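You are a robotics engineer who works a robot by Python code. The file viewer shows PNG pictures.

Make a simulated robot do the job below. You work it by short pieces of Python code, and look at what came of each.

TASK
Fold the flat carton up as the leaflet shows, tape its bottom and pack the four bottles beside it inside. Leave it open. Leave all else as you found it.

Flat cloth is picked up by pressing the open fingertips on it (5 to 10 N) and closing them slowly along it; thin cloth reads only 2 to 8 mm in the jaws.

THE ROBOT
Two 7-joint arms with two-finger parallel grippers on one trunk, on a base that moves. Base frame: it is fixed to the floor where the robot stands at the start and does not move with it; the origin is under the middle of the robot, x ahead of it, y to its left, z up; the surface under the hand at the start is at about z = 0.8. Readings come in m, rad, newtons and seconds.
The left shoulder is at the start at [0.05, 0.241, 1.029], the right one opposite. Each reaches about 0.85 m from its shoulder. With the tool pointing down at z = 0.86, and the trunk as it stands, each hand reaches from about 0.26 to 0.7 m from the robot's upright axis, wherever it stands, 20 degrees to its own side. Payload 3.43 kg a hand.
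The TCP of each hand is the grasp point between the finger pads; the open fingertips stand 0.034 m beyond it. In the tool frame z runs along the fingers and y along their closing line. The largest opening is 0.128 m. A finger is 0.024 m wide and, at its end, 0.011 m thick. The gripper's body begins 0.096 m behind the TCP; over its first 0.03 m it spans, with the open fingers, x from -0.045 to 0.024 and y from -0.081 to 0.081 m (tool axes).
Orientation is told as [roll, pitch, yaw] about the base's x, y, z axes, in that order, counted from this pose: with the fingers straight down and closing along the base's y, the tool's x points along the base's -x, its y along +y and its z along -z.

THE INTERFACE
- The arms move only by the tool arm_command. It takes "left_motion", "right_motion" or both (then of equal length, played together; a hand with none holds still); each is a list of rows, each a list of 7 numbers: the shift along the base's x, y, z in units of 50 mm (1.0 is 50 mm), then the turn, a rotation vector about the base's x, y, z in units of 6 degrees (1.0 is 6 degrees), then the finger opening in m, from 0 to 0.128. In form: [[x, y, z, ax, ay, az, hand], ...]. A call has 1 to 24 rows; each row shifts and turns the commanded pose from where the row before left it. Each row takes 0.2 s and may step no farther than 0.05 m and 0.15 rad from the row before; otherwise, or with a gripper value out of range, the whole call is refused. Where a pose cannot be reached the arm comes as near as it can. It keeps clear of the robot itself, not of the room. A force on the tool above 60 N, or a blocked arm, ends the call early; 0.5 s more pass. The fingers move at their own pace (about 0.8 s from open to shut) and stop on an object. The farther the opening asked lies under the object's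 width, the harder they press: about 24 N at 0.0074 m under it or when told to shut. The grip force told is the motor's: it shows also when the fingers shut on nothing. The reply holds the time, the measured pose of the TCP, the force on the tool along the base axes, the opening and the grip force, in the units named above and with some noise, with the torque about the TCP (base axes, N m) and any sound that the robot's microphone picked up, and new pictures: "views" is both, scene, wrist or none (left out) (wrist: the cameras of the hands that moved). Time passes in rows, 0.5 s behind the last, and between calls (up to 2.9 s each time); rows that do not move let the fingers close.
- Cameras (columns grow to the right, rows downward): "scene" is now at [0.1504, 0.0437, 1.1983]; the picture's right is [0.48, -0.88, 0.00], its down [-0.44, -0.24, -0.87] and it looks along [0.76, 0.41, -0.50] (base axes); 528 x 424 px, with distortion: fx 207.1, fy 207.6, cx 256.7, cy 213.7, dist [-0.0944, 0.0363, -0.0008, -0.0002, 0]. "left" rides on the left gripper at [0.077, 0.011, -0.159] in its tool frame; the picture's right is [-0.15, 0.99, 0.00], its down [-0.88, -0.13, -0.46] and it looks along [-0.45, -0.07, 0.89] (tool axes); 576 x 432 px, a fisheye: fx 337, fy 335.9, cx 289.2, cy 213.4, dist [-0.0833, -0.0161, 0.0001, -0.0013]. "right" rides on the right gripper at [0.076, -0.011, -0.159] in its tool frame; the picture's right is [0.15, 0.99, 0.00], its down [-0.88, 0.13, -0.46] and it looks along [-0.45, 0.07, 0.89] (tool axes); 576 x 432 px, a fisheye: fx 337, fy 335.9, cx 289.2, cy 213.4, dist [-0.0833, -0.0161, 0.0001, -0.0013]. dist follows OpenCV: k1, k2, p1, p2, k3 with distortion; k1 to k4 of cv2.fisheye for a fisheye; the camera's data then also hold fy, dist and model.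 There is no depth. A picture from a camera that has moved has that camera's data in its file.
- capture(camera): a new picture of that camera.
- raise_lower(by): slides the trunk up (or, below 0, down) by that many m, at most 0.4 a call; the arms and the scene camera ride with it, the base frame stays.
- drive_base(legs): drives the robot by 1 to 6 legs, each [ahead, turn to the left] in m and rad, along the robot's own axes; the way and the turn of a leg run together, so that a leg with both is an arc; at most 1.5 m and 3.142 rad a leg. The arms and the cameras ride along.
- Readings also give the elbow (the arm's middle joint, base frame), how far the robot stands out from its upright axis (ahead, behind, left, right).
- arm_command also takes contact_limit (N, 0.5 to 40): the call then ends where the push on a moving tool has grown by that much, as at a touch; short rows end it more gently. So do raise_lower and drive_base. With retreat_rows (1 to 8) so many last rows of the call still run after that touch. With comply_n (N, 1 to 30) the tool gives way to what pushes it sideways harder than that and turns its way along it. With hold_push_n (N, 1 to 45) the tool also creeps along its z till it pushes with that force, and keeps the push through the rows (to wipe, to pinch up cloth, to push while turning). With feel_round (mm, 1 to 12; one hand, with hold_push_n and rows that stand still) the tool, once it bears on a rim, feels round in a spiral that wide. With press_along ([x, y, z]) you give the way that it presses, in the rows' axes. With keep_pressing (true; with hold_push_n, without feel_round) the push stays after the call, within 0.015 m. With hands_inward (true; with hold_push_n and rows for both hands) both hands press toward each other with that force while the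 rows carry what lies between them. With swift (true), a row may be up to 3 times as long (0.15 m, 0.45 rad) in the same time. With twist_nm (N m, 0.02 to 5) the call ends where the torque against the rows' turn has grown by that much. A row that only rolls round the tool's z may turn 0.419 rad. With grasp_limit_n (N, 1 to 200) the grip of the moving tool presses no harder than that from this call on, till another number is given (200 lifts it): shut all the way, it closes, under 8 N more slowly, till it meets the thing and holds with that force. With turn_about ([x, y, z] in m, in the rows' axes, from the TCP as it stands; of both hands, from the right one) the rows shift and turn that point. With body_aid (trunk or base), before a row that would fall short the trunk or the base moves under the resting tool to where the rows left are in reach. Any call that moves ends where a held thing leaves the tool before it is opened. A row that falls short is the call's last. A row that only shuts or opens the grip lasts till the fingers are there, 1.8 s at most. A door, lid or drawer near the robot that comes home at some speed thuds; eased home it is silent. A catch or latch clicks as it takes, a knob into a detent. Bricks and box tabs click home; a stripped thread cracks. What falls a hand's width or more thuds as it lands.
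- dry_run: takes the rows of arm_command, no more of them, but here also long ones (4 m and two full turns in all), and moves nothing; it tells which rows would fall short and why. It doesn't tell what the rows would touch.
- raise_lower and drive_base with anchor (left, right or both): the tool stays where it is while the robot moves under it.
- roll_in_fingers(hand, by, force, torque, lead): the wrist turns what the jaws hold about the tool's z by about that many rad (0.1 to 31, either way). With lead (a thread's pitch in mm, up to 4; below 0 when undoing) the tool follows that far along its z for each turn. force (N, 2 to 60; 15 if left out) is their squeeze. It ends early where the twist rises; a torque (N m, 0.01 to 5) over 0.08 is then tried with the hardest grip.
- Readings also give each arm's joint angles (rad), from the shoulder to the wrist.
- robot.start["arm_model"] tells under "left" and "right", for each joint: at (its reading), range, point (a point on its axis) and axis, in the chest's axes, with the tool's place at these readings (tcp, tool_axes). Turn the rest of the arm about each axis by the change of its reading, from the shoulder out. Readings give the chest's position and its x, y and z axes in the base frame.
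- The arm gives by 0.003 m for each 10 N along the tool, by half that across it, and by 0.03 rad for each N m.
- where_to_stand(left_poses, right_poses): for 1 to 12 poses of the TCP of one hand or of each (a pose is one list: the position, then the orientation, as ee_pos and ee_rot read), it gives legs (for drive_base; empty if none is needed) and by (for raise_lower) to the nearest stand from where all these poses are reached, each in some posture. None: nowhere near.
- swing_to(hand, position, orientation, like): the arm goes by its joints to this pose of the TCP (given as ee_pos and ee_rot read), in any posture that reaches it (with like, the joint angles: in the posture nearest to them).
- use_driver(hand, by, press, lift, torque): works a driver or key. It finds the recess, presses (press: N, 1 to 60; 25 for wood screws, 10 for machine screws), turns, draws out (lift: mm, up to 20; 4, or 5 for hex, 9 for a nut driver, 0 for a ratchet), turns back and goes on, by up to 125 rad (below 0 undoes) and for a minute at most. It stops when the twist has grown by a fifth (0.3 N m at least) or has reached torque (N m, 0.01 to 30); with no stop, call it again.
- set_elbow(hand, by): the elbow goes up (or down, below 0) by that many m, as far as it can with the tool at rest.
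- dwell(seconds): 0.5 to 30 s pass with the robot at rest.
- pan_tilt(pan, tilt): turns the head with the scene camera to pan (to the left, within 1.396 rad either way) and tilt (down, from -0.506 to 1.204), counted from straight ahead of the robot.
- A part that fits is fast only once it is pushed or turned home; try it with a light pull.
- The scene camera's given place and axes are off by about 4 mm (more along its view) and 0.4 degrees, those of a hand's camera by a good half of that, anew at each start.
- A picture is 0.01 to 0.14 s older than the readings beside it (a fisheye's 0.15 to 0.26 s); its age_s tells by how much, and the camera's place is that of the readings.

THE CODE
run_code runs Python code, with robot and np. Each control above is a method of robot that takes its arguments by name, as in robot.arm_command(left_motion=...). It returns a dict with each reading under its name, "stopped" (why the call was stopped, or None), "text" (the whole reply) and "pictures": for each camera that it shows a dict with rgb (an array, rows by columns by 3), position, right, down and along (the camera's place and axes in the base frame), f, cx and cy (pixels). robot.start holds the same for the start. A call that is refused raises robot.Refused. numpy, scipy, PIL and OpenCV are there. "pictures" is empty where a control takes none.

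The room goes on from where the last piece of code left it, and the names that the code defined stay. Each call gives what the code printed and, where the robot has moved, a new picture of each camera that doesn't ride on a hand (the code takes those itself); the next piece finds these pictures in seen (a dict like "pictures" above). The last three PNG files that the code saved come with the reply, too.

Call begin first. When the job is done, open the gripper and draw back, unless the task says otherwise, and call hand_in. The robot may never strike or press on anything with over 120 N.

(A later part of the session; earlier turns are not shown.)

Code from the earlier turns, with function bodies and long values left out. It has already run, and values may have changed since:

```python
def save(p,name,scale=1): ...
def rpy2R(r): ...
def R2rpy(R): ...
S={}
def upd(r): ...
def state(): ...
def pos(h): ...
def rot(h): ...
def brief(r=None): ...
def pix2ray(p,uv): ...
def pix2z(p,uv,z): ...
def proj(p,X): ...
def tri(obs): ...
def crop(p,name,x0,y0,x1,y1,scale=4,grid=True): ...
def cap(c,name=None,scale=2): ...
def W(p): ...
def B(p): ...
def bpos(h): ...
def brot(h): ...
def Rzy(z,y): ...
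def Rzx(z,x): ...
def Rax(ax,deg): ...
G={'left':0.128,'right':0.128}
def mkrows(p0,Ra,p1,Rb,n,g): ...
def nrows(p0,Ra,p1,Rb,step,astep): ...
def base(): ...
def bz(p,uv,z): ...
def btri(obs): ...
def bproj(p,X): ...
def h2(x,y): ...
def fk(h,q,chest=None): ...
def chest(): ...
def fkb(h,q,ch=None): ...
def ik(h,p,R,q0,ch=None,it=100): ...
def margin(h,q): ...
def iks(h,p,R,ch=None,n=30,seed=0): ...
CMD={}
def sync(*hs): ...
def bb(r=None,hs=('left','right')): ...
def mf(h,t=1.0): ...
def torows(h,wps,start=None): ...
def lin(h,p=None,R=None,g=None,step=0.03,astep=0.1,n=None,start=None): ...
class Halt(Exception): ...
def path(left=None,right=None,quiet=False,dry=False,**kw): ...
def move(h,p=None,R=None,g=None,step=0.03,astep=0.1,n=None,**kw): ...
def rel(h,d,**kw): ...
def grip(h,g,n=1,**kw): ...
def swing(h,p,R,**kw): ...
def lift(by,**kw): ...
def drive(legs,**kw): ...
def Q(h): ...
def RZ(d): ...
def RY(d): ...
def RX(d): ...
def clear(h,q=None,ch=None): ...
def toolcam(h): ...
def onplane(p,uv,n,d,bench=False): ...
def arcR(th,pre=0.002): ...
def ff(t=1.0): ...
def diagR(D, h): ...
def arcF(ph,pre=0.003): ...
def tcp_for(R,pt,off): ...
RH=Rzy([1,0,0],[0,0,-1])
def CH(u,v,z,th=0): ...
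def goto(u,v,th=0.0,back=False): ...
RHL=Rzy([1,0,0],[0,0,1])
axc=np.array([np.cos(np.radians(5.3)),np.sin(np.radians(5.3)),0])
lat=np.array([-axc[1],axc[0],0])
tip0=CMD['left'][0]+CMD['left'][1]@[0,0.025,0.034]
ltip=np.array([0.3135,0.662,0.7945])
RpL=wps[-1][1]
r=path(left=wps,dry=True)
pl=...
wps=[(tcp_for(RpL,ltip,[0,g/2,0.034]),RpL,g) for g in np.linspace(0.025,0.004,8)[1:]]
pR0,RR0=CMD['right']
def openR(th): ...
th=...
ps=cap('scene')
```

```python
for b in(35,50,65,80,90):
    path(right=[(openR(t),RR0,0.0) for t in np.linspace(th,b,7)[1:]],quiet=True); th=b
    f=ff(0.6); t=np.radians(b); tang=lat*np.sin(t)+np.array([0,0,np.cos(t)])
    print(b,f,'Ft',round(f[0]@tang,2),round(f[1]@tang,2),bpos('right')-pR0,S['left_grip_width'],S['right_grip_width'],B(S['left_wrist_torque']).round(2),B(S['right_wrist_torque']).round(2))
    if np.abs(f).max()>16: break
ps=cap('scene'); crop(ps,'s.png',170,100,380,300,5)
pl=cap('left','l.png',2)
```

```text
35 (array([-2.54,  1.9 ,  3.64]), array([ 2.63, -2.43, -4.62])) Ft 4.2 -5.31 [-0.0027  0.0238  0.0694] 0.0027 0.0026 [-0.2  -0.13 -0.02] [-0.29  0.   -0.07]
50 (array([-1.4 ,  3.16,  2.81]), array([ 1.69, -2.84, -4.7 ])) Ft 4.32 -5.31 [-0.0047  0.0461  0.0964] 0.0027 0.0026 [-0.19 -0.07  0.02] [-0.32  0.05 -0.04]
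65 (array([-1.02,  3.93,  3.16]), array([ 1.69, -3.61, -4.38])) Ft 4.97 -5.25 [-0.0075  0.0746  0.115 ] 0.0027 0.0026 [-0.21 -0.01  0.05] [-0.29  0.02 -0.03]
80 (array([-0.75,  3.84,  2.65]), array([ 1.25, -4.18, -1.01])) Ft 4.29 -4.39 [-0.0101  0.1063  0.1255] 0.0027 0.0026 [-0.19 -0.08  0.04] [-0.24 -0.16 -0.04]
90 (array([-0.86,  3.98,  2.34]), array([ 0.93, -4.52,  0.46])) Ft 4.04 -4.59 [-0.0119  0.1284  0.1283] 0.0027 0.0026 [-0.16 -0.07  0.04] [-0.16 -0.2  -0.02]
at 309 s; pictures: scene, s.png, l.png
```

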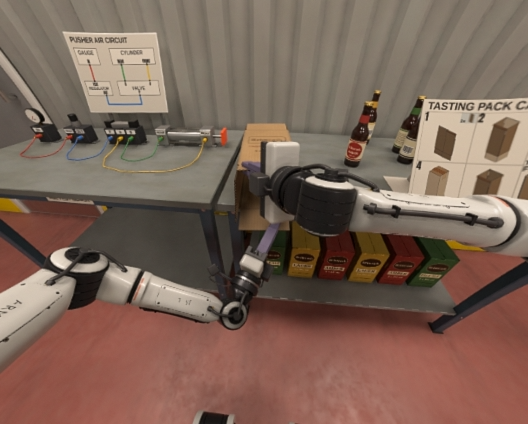

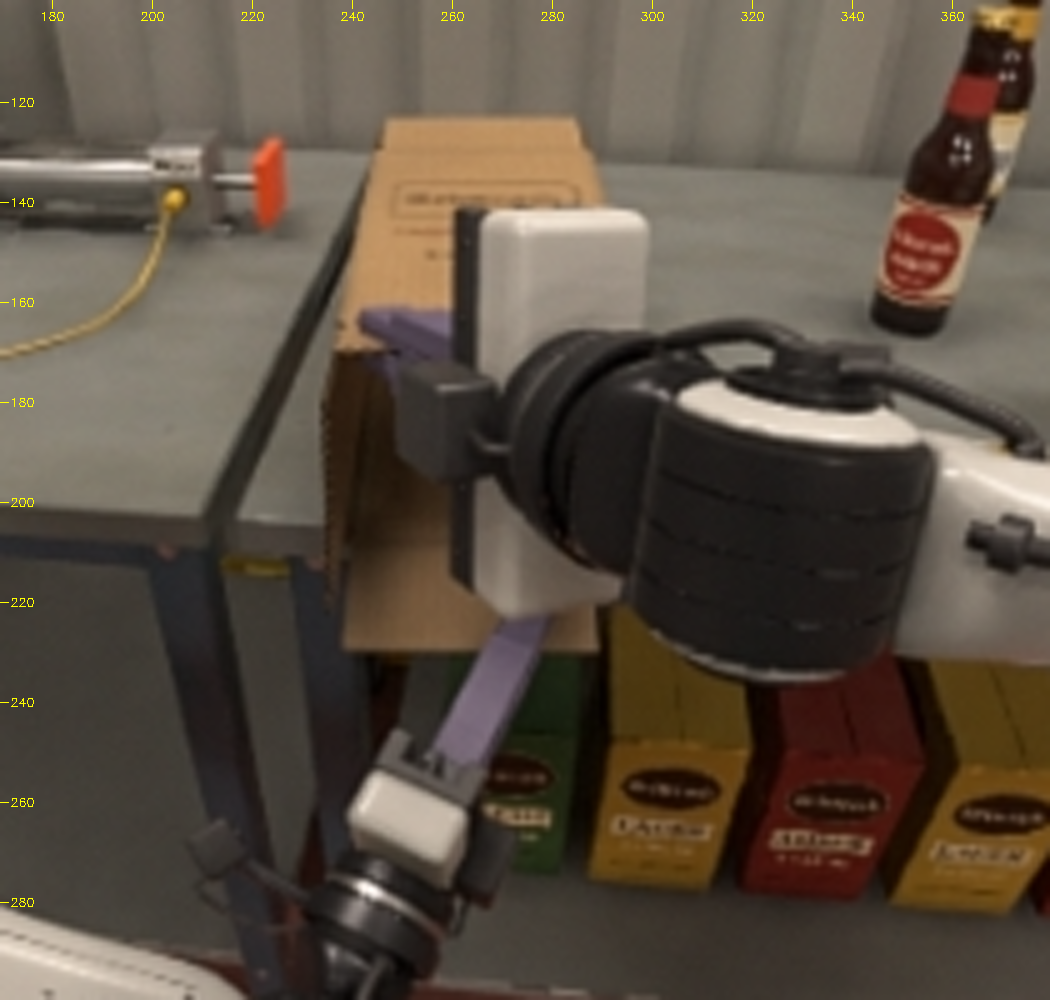

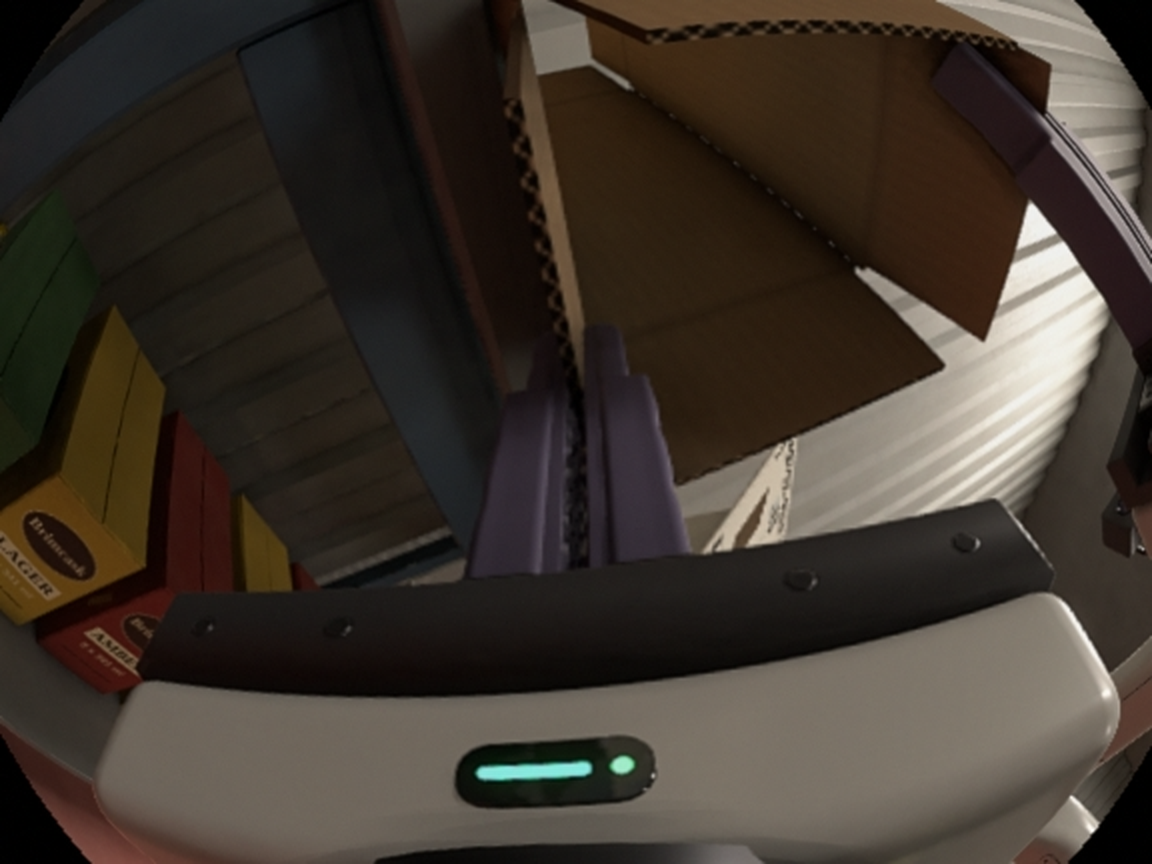

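```python
def goth(b,n=5):
    global th
    path(right=[(openR(t),RR0,0.0) for t in np.linspace(th,b,n+1)[1:]],quiet=True); th=b
    f=ff(1.0); t=np.radians(b); tang=lat*np.sin(t)+np.array([0,0,np.cos(t)])
    print(b,f,'Ft',round(f[0]@tang,2),round(f[1]@tang,2),bpos('right')-pR0,S['left_grip_width'],S['right_grip_width'])
for b in(100,110,104,98,92,87): goth(b)
ps=cap('scene'); crop(ps,'s.png',170,100,380,300,5)
```

```text
100 (array([-0.92,  4.07,  2.21]), array([ 0.87, -3.54,  1.37])) Ft 3.69 -3.79 [-0.0157  0.151   0.1286] 0.0027 0.0026
110 (array([-0.57,  4.02,  2.12]), array([ 1.  , -2.85,  1.6 ])) Ft 3.09 -3.3 [-0.016   0.1738  0.1221] 0.0027 0.0026
104 (array([0.01, 2.8 , 1.16]), array([ 0.56, -1.6 ,  3.06])) Ft 2.42 -2.34 [-0.0152  0.1621  0.1241] 0.0027 0.0026
98 (array([0.03, 2.76, 0.96]), array([-0.49, -1.5 ,  2.85])) Ft 2.59 -1.83 [-0.0151  0.1489  0.1283] 0.0027 0.0026
92 (array([1.04, 2.31, 0.33]), array([-1.87, -1.32,  2.9 ])) Ft 2.19 -1.24 [-0.0128  0.1348  0.1295] 0.0027 0.0026
87 (array([0.28, 1.51, 0.06]), array([ 0.2 , -1.23,  2.94])) Ft 1.48 -1.09 [-0.0121  0.123   0.1275] 0.0027 0.0026
at 323 s; pictures: scene, s.png
```

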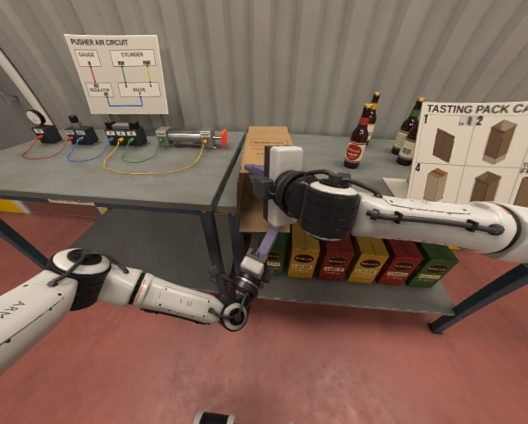

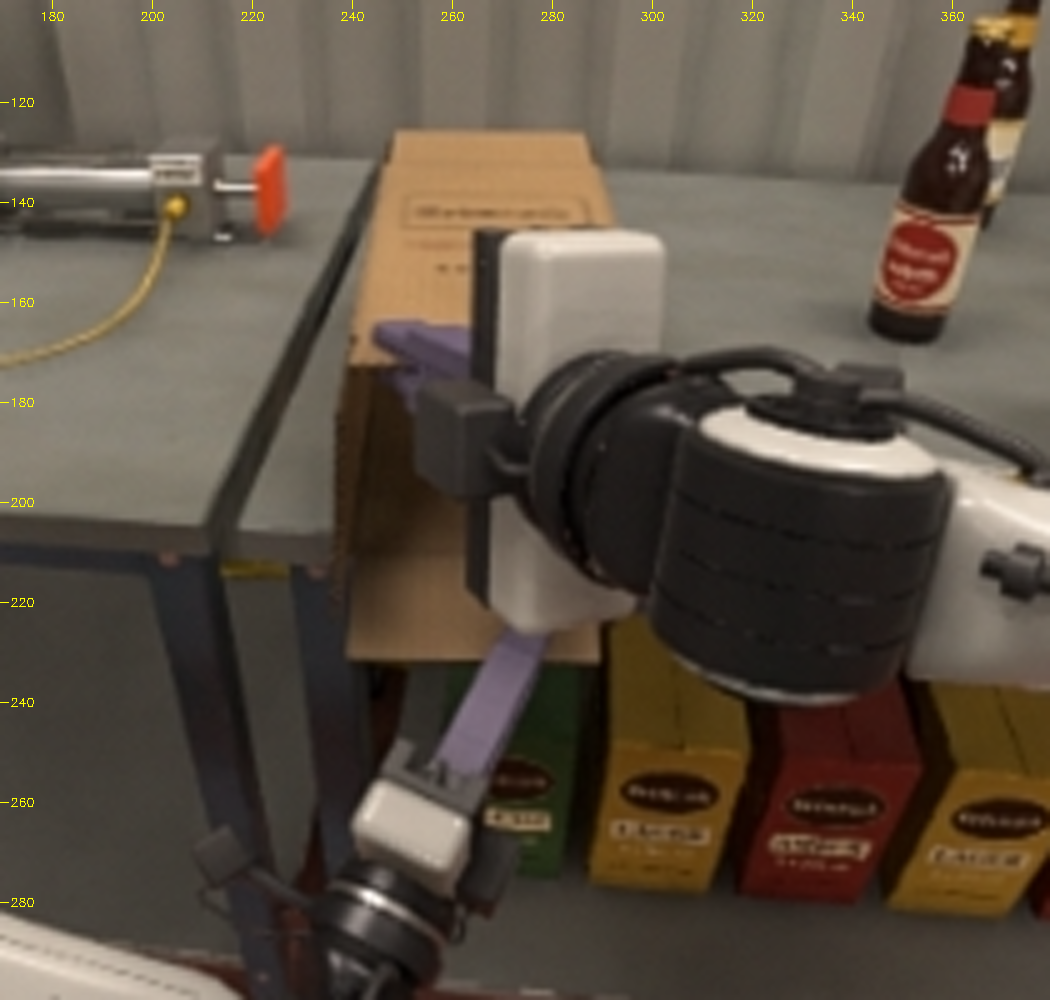

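```python
goth(110,8); goth(122,5)
for k in range(3): print(ff(4))
for b in(110,100,90): goth(b)
ps=cap('scene'); crop(ps,'s.png',170,100,380,300,5)
```

```text
110 (array([0.37, 1.81, 0.84]), array([-0.04, -1.61,  5.05])) Ft 1.37 -3.23 [-0.0183  0.1742  0.1221] 0.0027 0.0026
122 (array([0.4 , 1.52, 0.6 ]), array([ 0.19, -0.74,  5.97])) Ft 0.93 -3.8 [-0.0188  0.1993  0.1105] 0.0027 0.0029
(array([0.3 , 0.61, 0.37]), array([-0.03, -0.24,  5.91]))
(array([-0.13, -0.06,  0.1 ]), array([-0.01,  0.11,  5.67]))
(array([-0.09,  0.  ,  0.  ]), array([-0.02,  0.12,  5.51]))
110 (array([ 0.79, -0.55, -0.19]), array([-1.04,  0.84,  4.65])) Ft -0.52 -0.71 [-0.0167  0.1758  0.1212] 0.0027 0.0028
100 (array([ 0.13, -0.44, -0.22]), array([0.4 , 0.68, 4.45])) Ft -0.41 -0.14 [-0.0148  0.1524  0.1274] 0.0027 0.0028
90 (array([-0.45, -0.69,  0.06]), array([1.21, 0.83, 2.98])) Ft -0.65 0.71 [-0.0139  0.1308  0.1291] 0.0027 0.0028
at 347 s; pictures: scene, s.png
```

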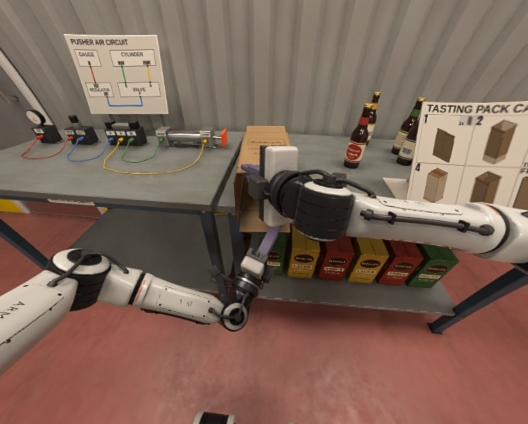

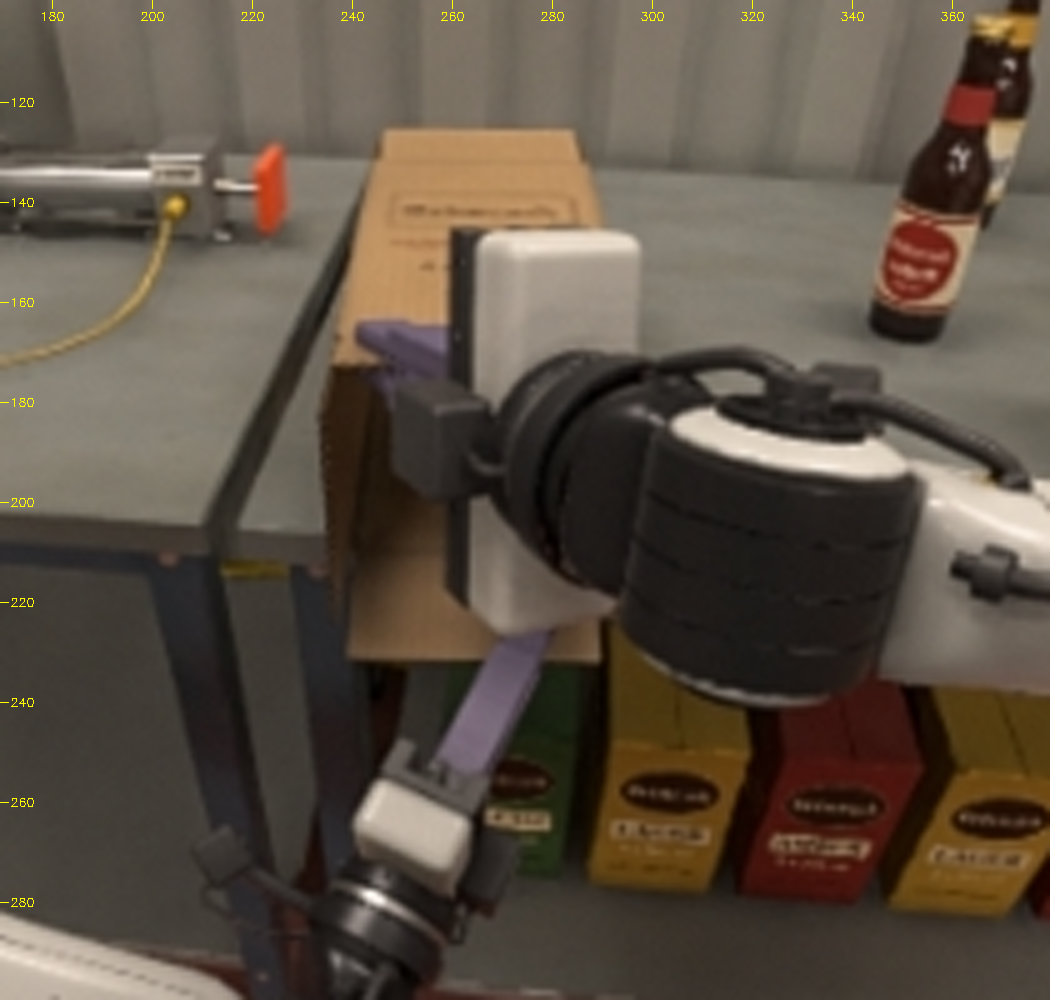

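```python
goth(94,2)
rel('right',[0,0,0.001],quiet=True)
grip('right',0.03,n=2); print(ff())
zR=CMD['right'][1][:,2]
rel('right',-zR*0.07,step=0.01)
move('right',[0.2,0.56,0.92],RZ(15)@RY(10)@RH)
ps=cap('scene'); crop(ps,'s.png',170,100,380,300,5)
pr=cap('right','r.png',2)
```

```text
94 (array([-0.31,  0.25,  0.01]), array([ 0.23, -0.37,  3.08])) Ft 0.28 -0.6 [-0.0128  0.1399  0.1276] 0.0027 0.0028
R p [0.2761 0.7419 0.9558] z [ 0.82  0.49 -0.28] x [ 0.48 -0.87 -0.13] F [-0.4  0.5  0. ] T [ 0.    0.   -0.04] w 0.0299 gf 0.0
(array([-0.14,  0.01, -0.16]), array([-0.05,  0.07,  0.14]))
R p [0.219  0.7055 0.9742] z [ 0.82  0.49 -0.28] x [ 0.48 -0.87 -0.13] F [ 0.6  0.2 -1.1] T [-0.01 -0.   -0.01] w 0.0299 gf 0.1
R p [0.2028 0.5947 0.9316] z [ 0.93  0.32 -0.21] x [ 0.32 -0.95 -0.03] F [-0.4 -0.  -0.4] T [-0.    0.01  0.03] w 0.0299 gf 0.0
  > right hand out of reach, approached as far as the arm can: row 5 (row 5: joint 4 at its end (1 is at the shoulder); short by 0.009 m and 0.017 rad)
Traceback (most recent call last):
  File "code54", line 7, in <module>
    move('right',[0.2,0.56,0.92],RZ(15)@RY(10)@RH)
    ~~~~^^^^^^^^^^^^^^^^^^^^^^^^^^^^^^^^^^^^^^^^^^
  File "code20", line 51, in move
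    return path(**{h:lin(h,p,R,g,step,astep,n)},**kw)
  File "code20", line 47, in path
    if short: raise Halt('out of reach')
              ^^^^^^^^^^^^^^^^^^^^^^^^^^
Halt: out of reach
at 355 s; pictures: scene
```

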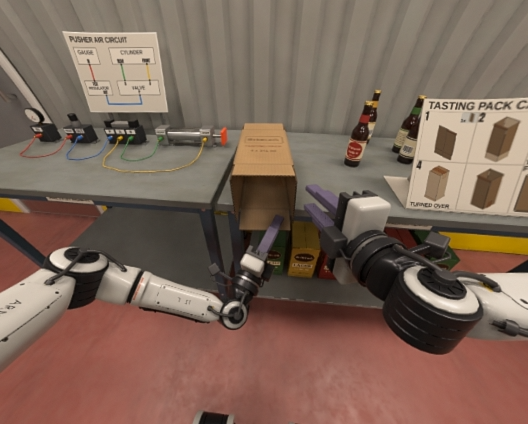

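```python
ps=cap('scene'); crop(ps,'s.png',200,110,340,250,7)
pr=cap('right','r.png',2); pl=cap('left','l.png',2)
```

```text
at 355 s; pictures: s.png, r.png, l.png
```

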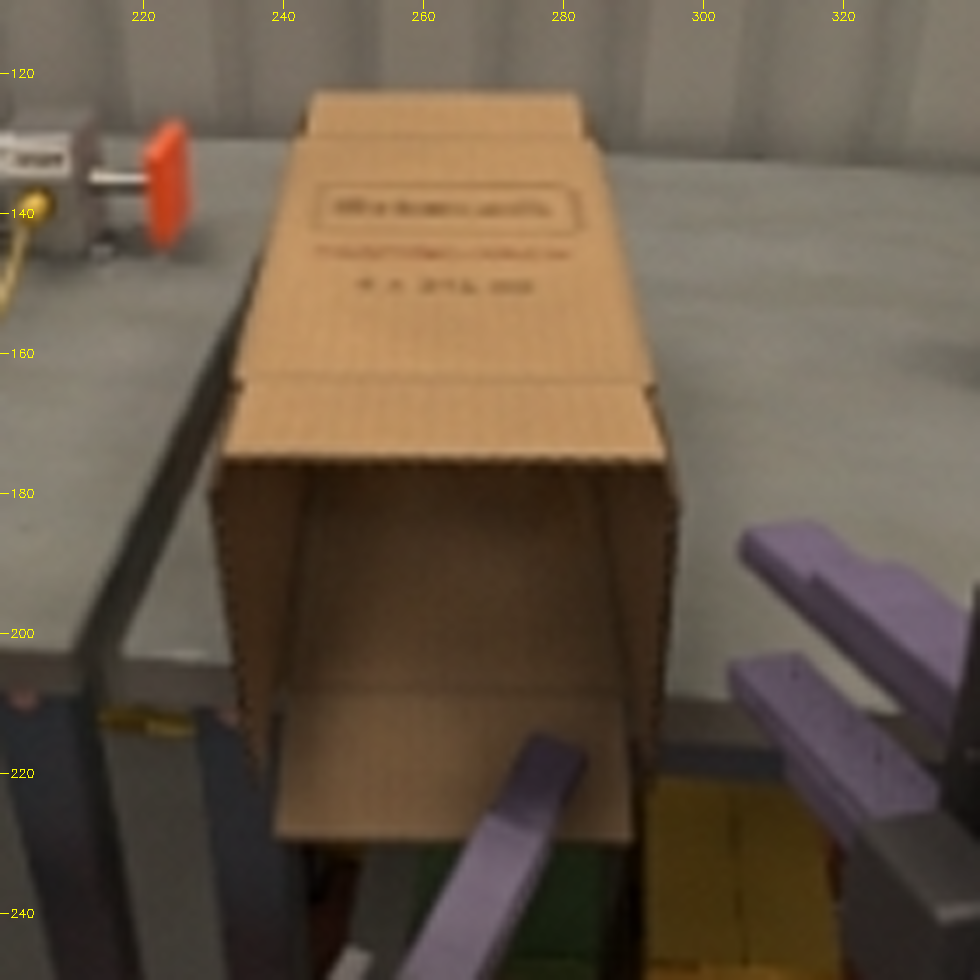

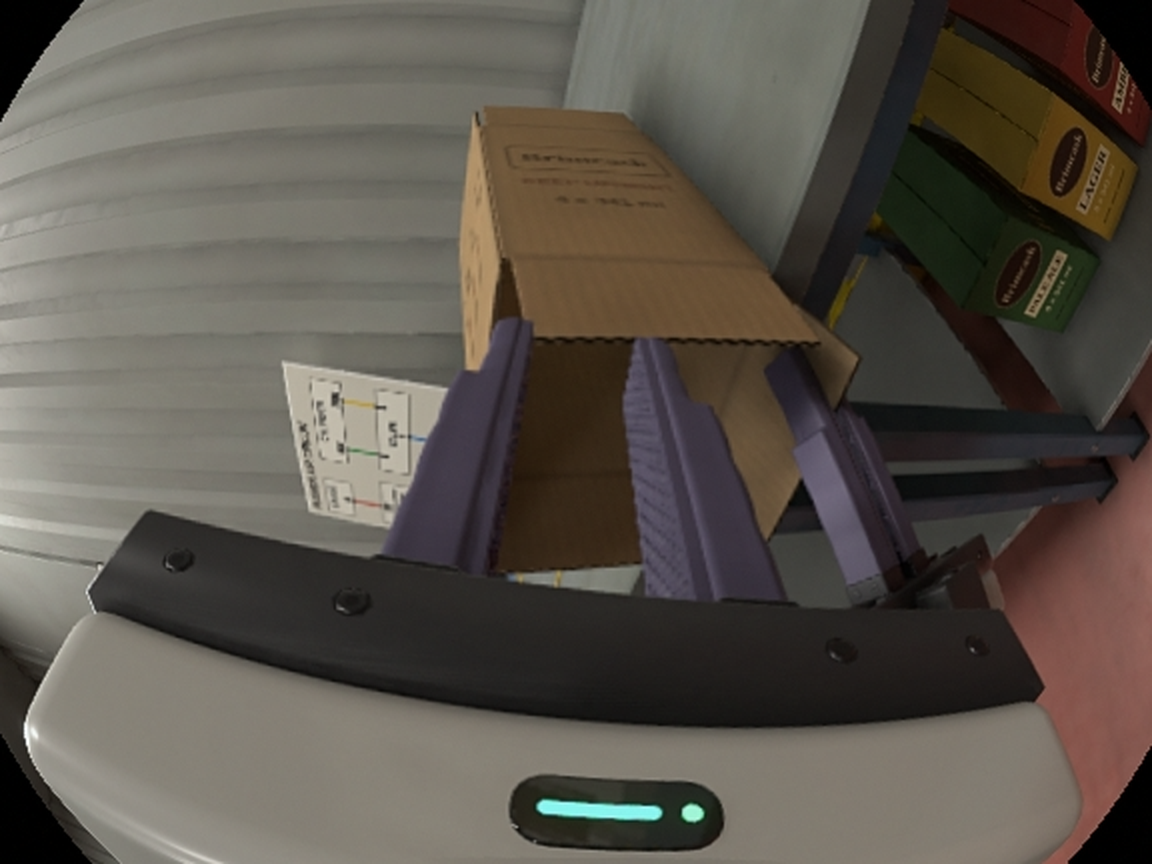

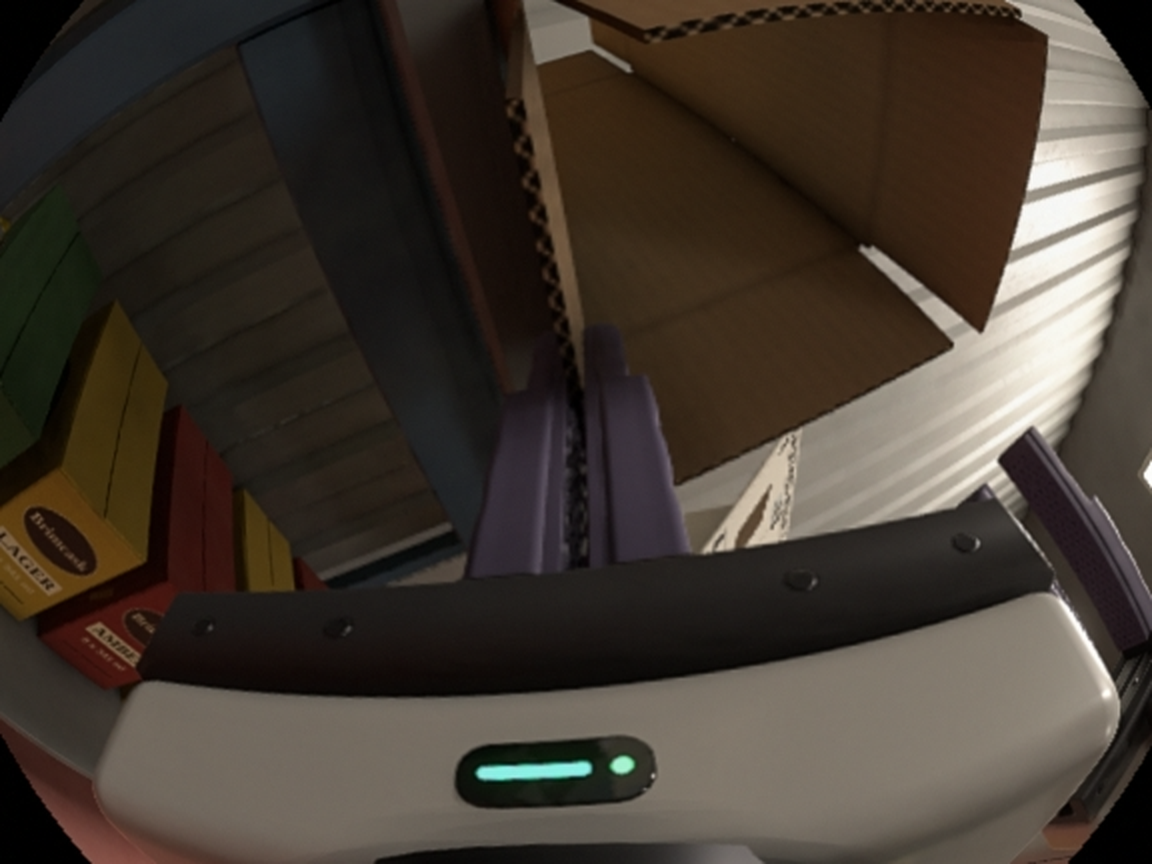

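```python
def cp(x,y,x0,y0,s): return (x/s+x0-0.5,y/s+y0-0.5)
for nm,uv,z in(('TL',(236,378),0.935),('TR',(653,382),0.935),('BL',(283,686),0.803),('BR',(626,690),0.803),('TLfar',(297,138),0.935),('TRfar',(597,139),0.935),('fTL',(222,456),0.937),('fTR',(665,459),0.937)):
    print(nm,bz(ps,cp(*uv,200,110,7),z))
print(btri([(ps,cp(653,382,200,110,7)),(pr,h2(502,258))]))
print(btri([(ps,cp(652,392,200,110,7)),(pl,h2(862,246))]))
print(bz(pr,h2(770,272),0.801))
print(btri([(ps,cp(597,139,200,110,7)),(pr,h2(481,125))]))
```

```text
TL [[0.3446 0.7895 0.935 ]]
TR [[0.3605 0.6419 0.935 ]]
BL [[0.3362 0.7777 0.803 ]]
BR [[0.3511 0.6387 0.803 ]]
TLfar [[0.609  0.8161 0.935 ]]
TRfar [[0.6274 0.6666 0.935 ]]
fTL [[0.2857 0.7812 0.937 ]]
fTR [[0.302  0.6389 0.937 ]]
(array([0.3554, 0.6429, 0.9359]), [0.0015, 0.0015])
(array([0.345 , 0.6415, 0.9379]), [0.0016, 0.0016])
[[0.341  0.6298 0.801 ]]
(array([0.615 , 0.6681, 0.9364]), [0.0028, 0.0028])
at 355 s; pictures: none, as the robot has not moved
```

```python
sync()
# rotate the left hand about the lower crease line by a further 9 degrees
piv=np.array([0.338,0.662,0.803])
def about(h,piv,axis,degs,g=None,start=None):
    p,R=start or CMD[h]
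    return [(piv+Rax(axis,d)@(p-piv),Rax(axis,d)@R,G[h] if g is None else g) for d in degs]
w=about('left',piv,lat,np.linspace(0,-9,7)[1:]); print(w[-1][0])
path(left=w); print(ff())
RT=RZ(5.3)@RY(12)@Rzx([1,0,0],[0,0,1])
move('right',[0.21,0.69,0.89],RT,g=0.0); print(Q('right'))
pr=cap('right','r.png',2)
```

```text
[0.2853 0.6723 0.7745]
L p [0.2858 0.6719 0.7753] z [ 0.84 -0.35  0.42] x [0.29 0.94 0.2 ] F [ 0.7  0.4 -0.8] T [-0.05  0.16  0.02] w 0.0027 gf 24.2
(array([-0.05,  0.12,  0.25]), array([ 0.06, -0.24,  0.01]))
R p [0.2113 0.6883 0.8923] z [ 0.97  0.09 -0.21] x [0.2  0.03 0.98] F [ 0.1 -0.4 -0.2] T [ 0.04 -0.05  0.02] w 0.0 gf 18.0
[ 1.756  0.103 -1.976  2.154  0.3   -1.824 -1.068]
at 362 s; pictures: scene, r.png
```

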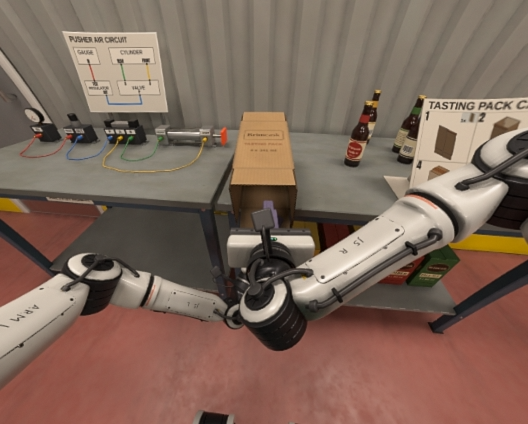

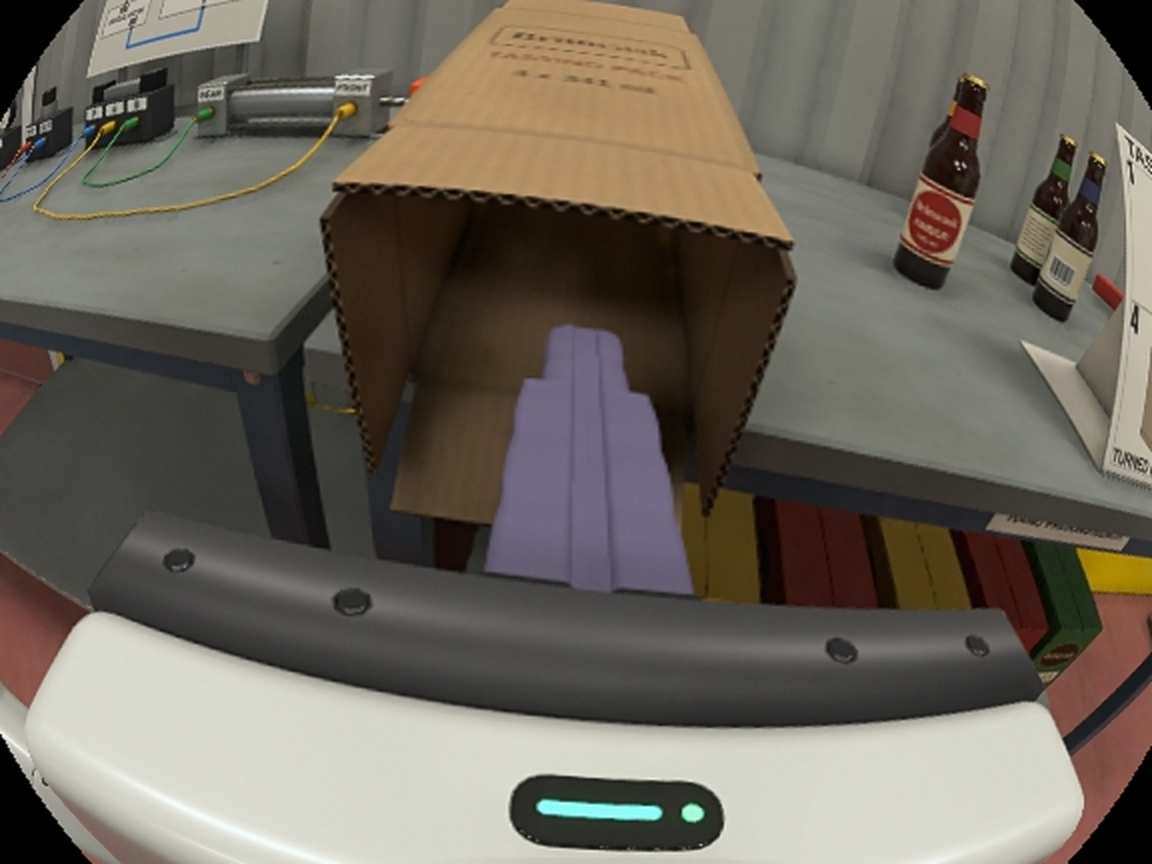

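```python
prA=pr
move('right',[0.2,0.60,0.90],RZ(10)@RT); print(Q('right'))
prB=cap('right','r.png',2)
crop(prA,'a.png',150,50,410,270,4); crop(prB,'b.png',130,50,390,270,4)
```

```text
R p [0.2004 0.598  0.901 ] z [ 0.94  0.26 -0.21] x [0.2  0.06 0.98] F [-0.4 -0.1  0.3] T [ 0.05  0.01 -0.01] w 0.0 gf 19.7
[ 1.902  0.531 -2.192  2.478  0.047 -1.553 -1.07 ]
at 363 s; pictures: scene, r.png, a.png, b.png
```

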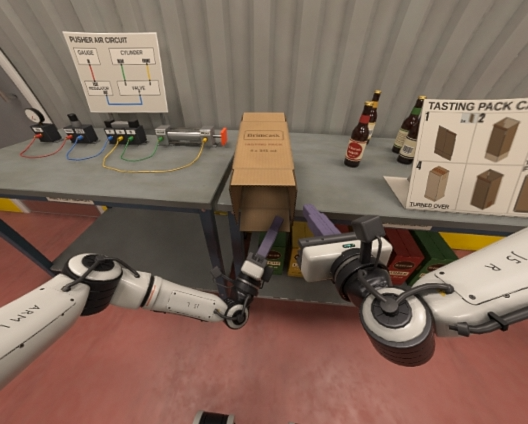

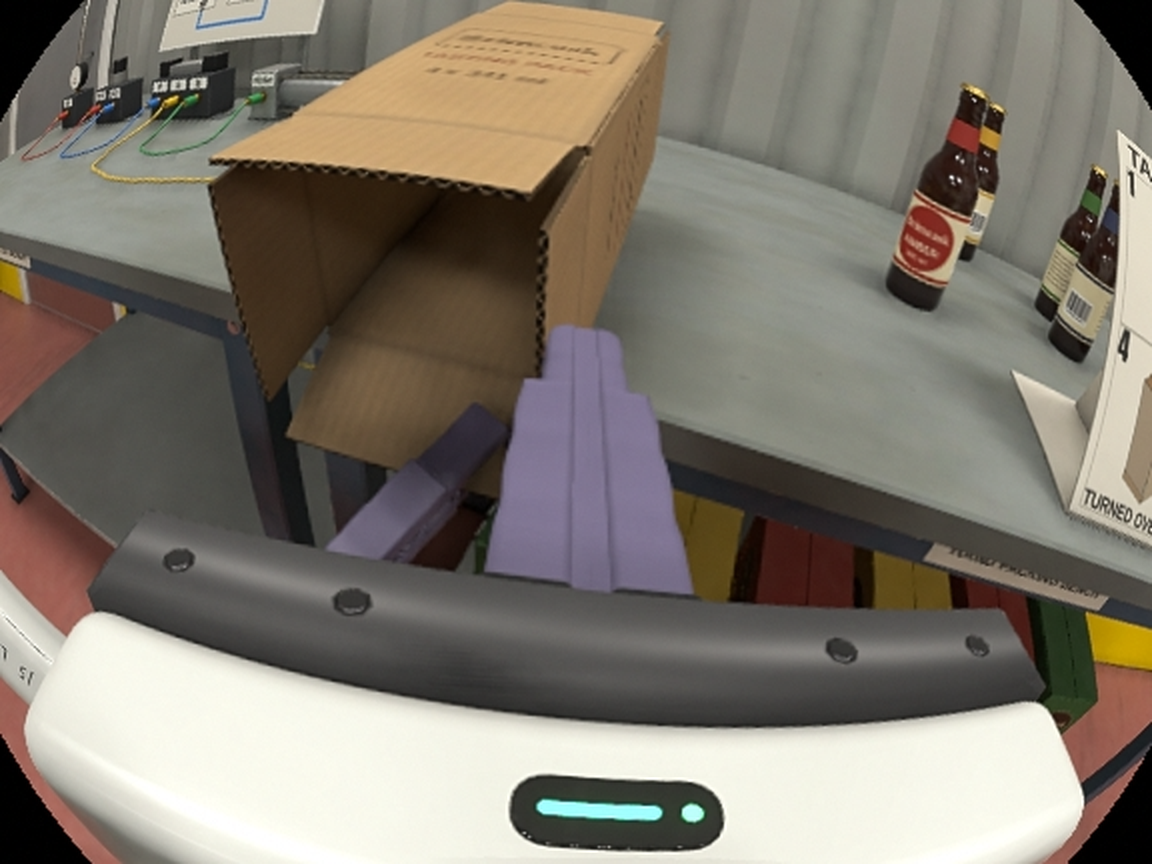

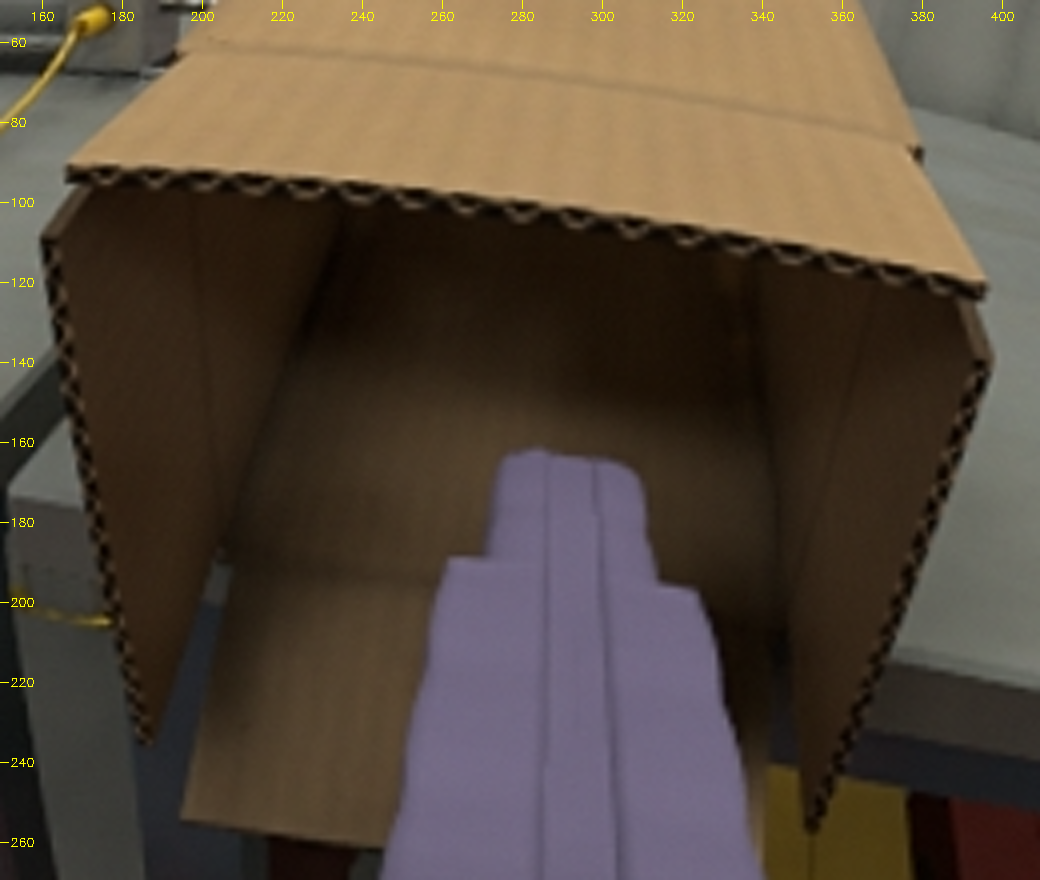

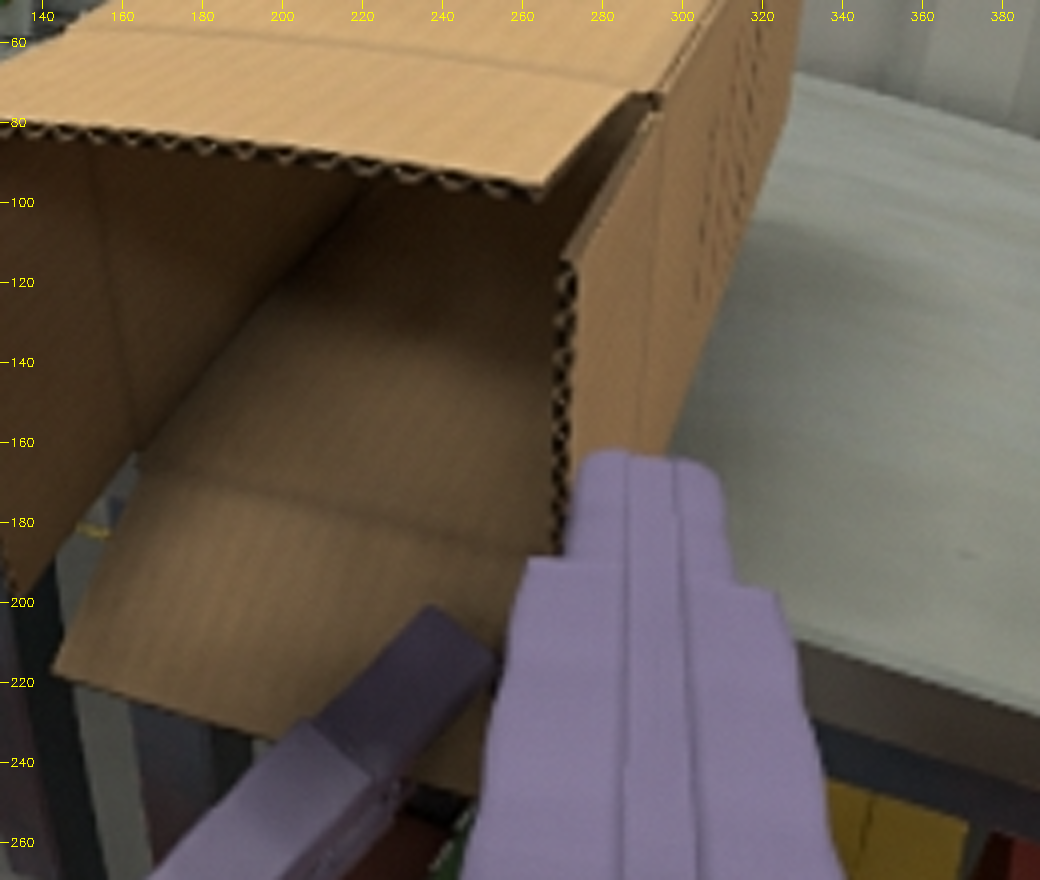

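```python
A=lambda x,y:(prA,cp(x,y,150,50,4)); Bb=lambda x,y:(prB,cp(x,y,130,50,4))
print('S2 tip top',btri([A(985,358),Bb(568,262)]))
print('S1 tip top',btri([A(48,238),(prB,h2(212,185))]))
print('S1 tip bot',btri([A(145,745),Bb(18,597)]))
print('L1 tip R',btri([A(987,285),Bb(543,187)]))
print('L1 tip L',btri([A(66,166),(prB,h2(209,158))]))
print('crease TR',btri([A(920,147),Bb(652,92)]))
print('crease TL',btri([A(178,53),Bb(66,28)]))
print('crease BL',btri([A(226,552),Bb(138,455)]))
print('L2 tip L',btri([A(181,818),Bb(53,671)]))
print('S2 tip bot',onplane(prA,cp(812,832,150,50,4),[0,0,1],0.806,True))
```

```text
S2 tip top (array([0.2568, 0.6334, 0.9244]), [0.0007, 0.0007])
S1 tip top (array([0.2481, 0.7802, 0.9216]), [0.0004, 0.0004])
S1 tip bot (array([0.2639, 0.7725, 0.8002]), [0.0004, 0.0004])
L1 tip R (array([0.2523, 0.6378, 0.938 ]), [0.0005, 0.0005])
L1 tip L (array([0.2405, 0.7732, 0.9371]), [0.0003, 0.0003])
crease TR (array([0.3196, 0.6401, 0.9398]), [0.0007, 0.0007])
crease TL (array([0.3071, 0.7824, 0.9387]), [0.0005, 0.0005])
crease BL (array([0.3244, 0.7736, 0.8095]), [0.0001, 0.0001])
L2 tip L (array([0.2668, 0.7663, 0.7758]), [0.0001, 0.0001])
S2 tip bot [0.2717 0.6292 0.806 ]
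at 363 s; pictures: none, as the robot has not moved
```

```python
Rf=RZ(8)@RT
HR=np.array([0.339,0.635,0.865])
def foldR(ph,s=0.052,extra=0):
    t=np.radians(ph); d=-axc*np.cos(t)+lat*np.sin(t); n=-lat*np.cos(t)-axc*np.sin(t)
    c=HR+s*d+0.003*n+axc*extra
    side=np.sign(Rf[1,1])
    return tcp_for(Rf,c,[0,side*0.009,0.033])
move('right',foldR(0)-lat*0.015-axc*0.04,Rf,quiet=True)
move('right',foldR(0)-lat*0.012,Rf,step=0.015)
ph=-10
for b in(15,35,55,75,90):
    path(right=[(foldR(t),Rf,0.0) for t in np.linspace(ph,b,7)[1:]],quiet=True); ph=b
    f=ff(0.6); print(b,f,B(S['left_wrist_torque']).round(2))
    if np.abs(f).max()>7: break
pl=cap('left','l.png',2); pr=cap('right','r.png',2)
```

```text
R p [0.2611 0.5978 0.8734] z [ 0.95  0.23 -0.21] x [0.2  0.05 0.98] F [-0.2 -0.2  0.4] T [-0.03 -0.01  0.04] w 0.0 gf 18.4
15 (array([0.41, 1.65, 0.04]), array([ 0.15, -1.44,  0.27])) [-0.15  0.24  0.04]
35 (array([1.08, 3.61, 0.08]), array([-1.05, -3.14,  0.42])) [-0.28  0.24  0.04]
55 (array([ 4.48,  3.17, -0.26]), array([-4.65, -2.88,  0.02])) [-0.19  0.27  0.04]
75 (array([13.48,  4.67,  0.26]), array([-14.59,  -5.36,   1.8 ])) [-0.09  0.35 -0.09]
at 374 s; pictures: scene, l.png, r.png
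```

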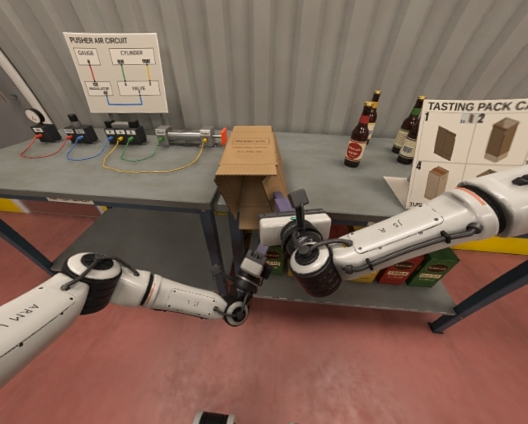

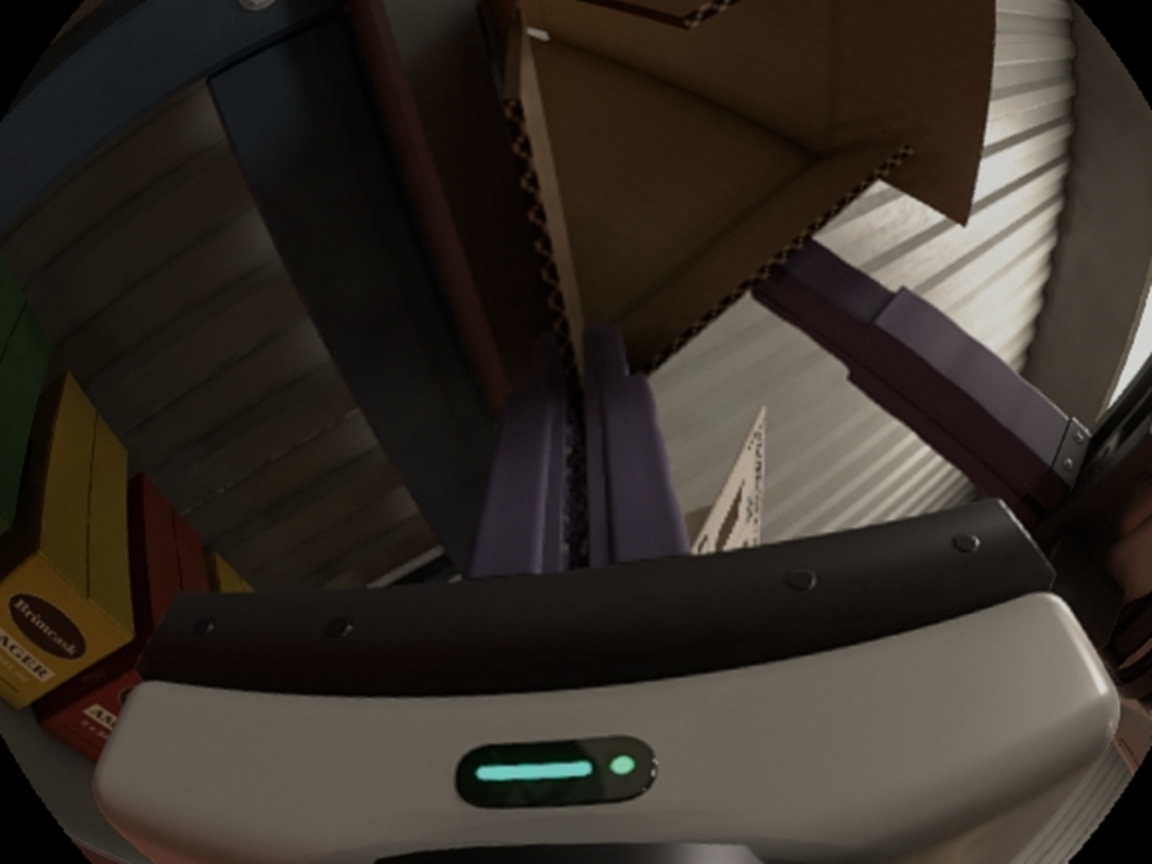

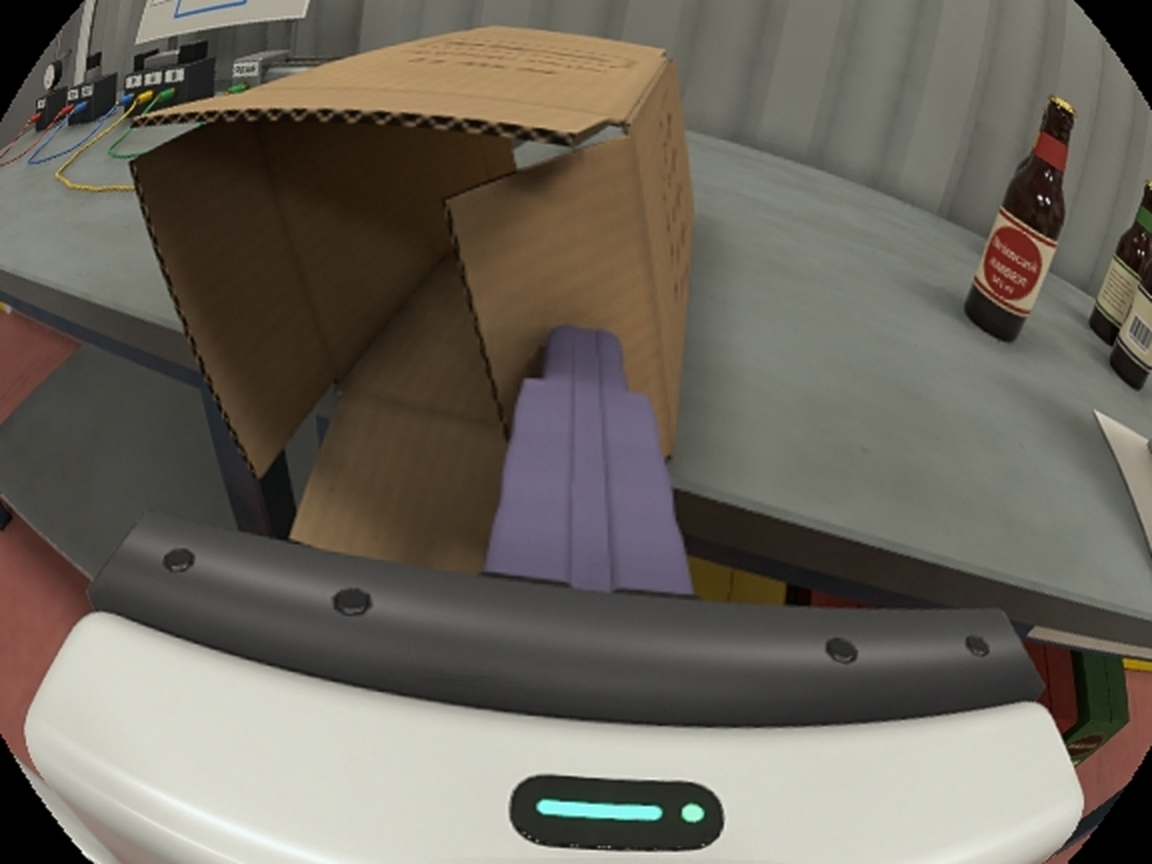

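```python
path(right=[(foldR(t),Rf,0.0) for t in np.linspace(75,5,14)[1:]],quiet=True); print(ff())
move('right',[0.21,0.62,0.89],RZ(5)@RT)
pr=cap('right','r.png',2)
ps=cap('scene'); crop(ps,'s.png',200,110,340,250,7)
```

```text
(array([-0.11, -0.13,  0.05]), array([-0.13,  0.45, -0.05]))
R p [0.2116 0.619  0.8925] z [ 0.96  0.18 -0.21] x [0.21 0.04 0.98] F [ 0.3 -0.9  0.3] T [-0.01 -0.    0.01] w 0.0 gf 18.6
at 379 s; pictures: scene, r.png, s.png
```

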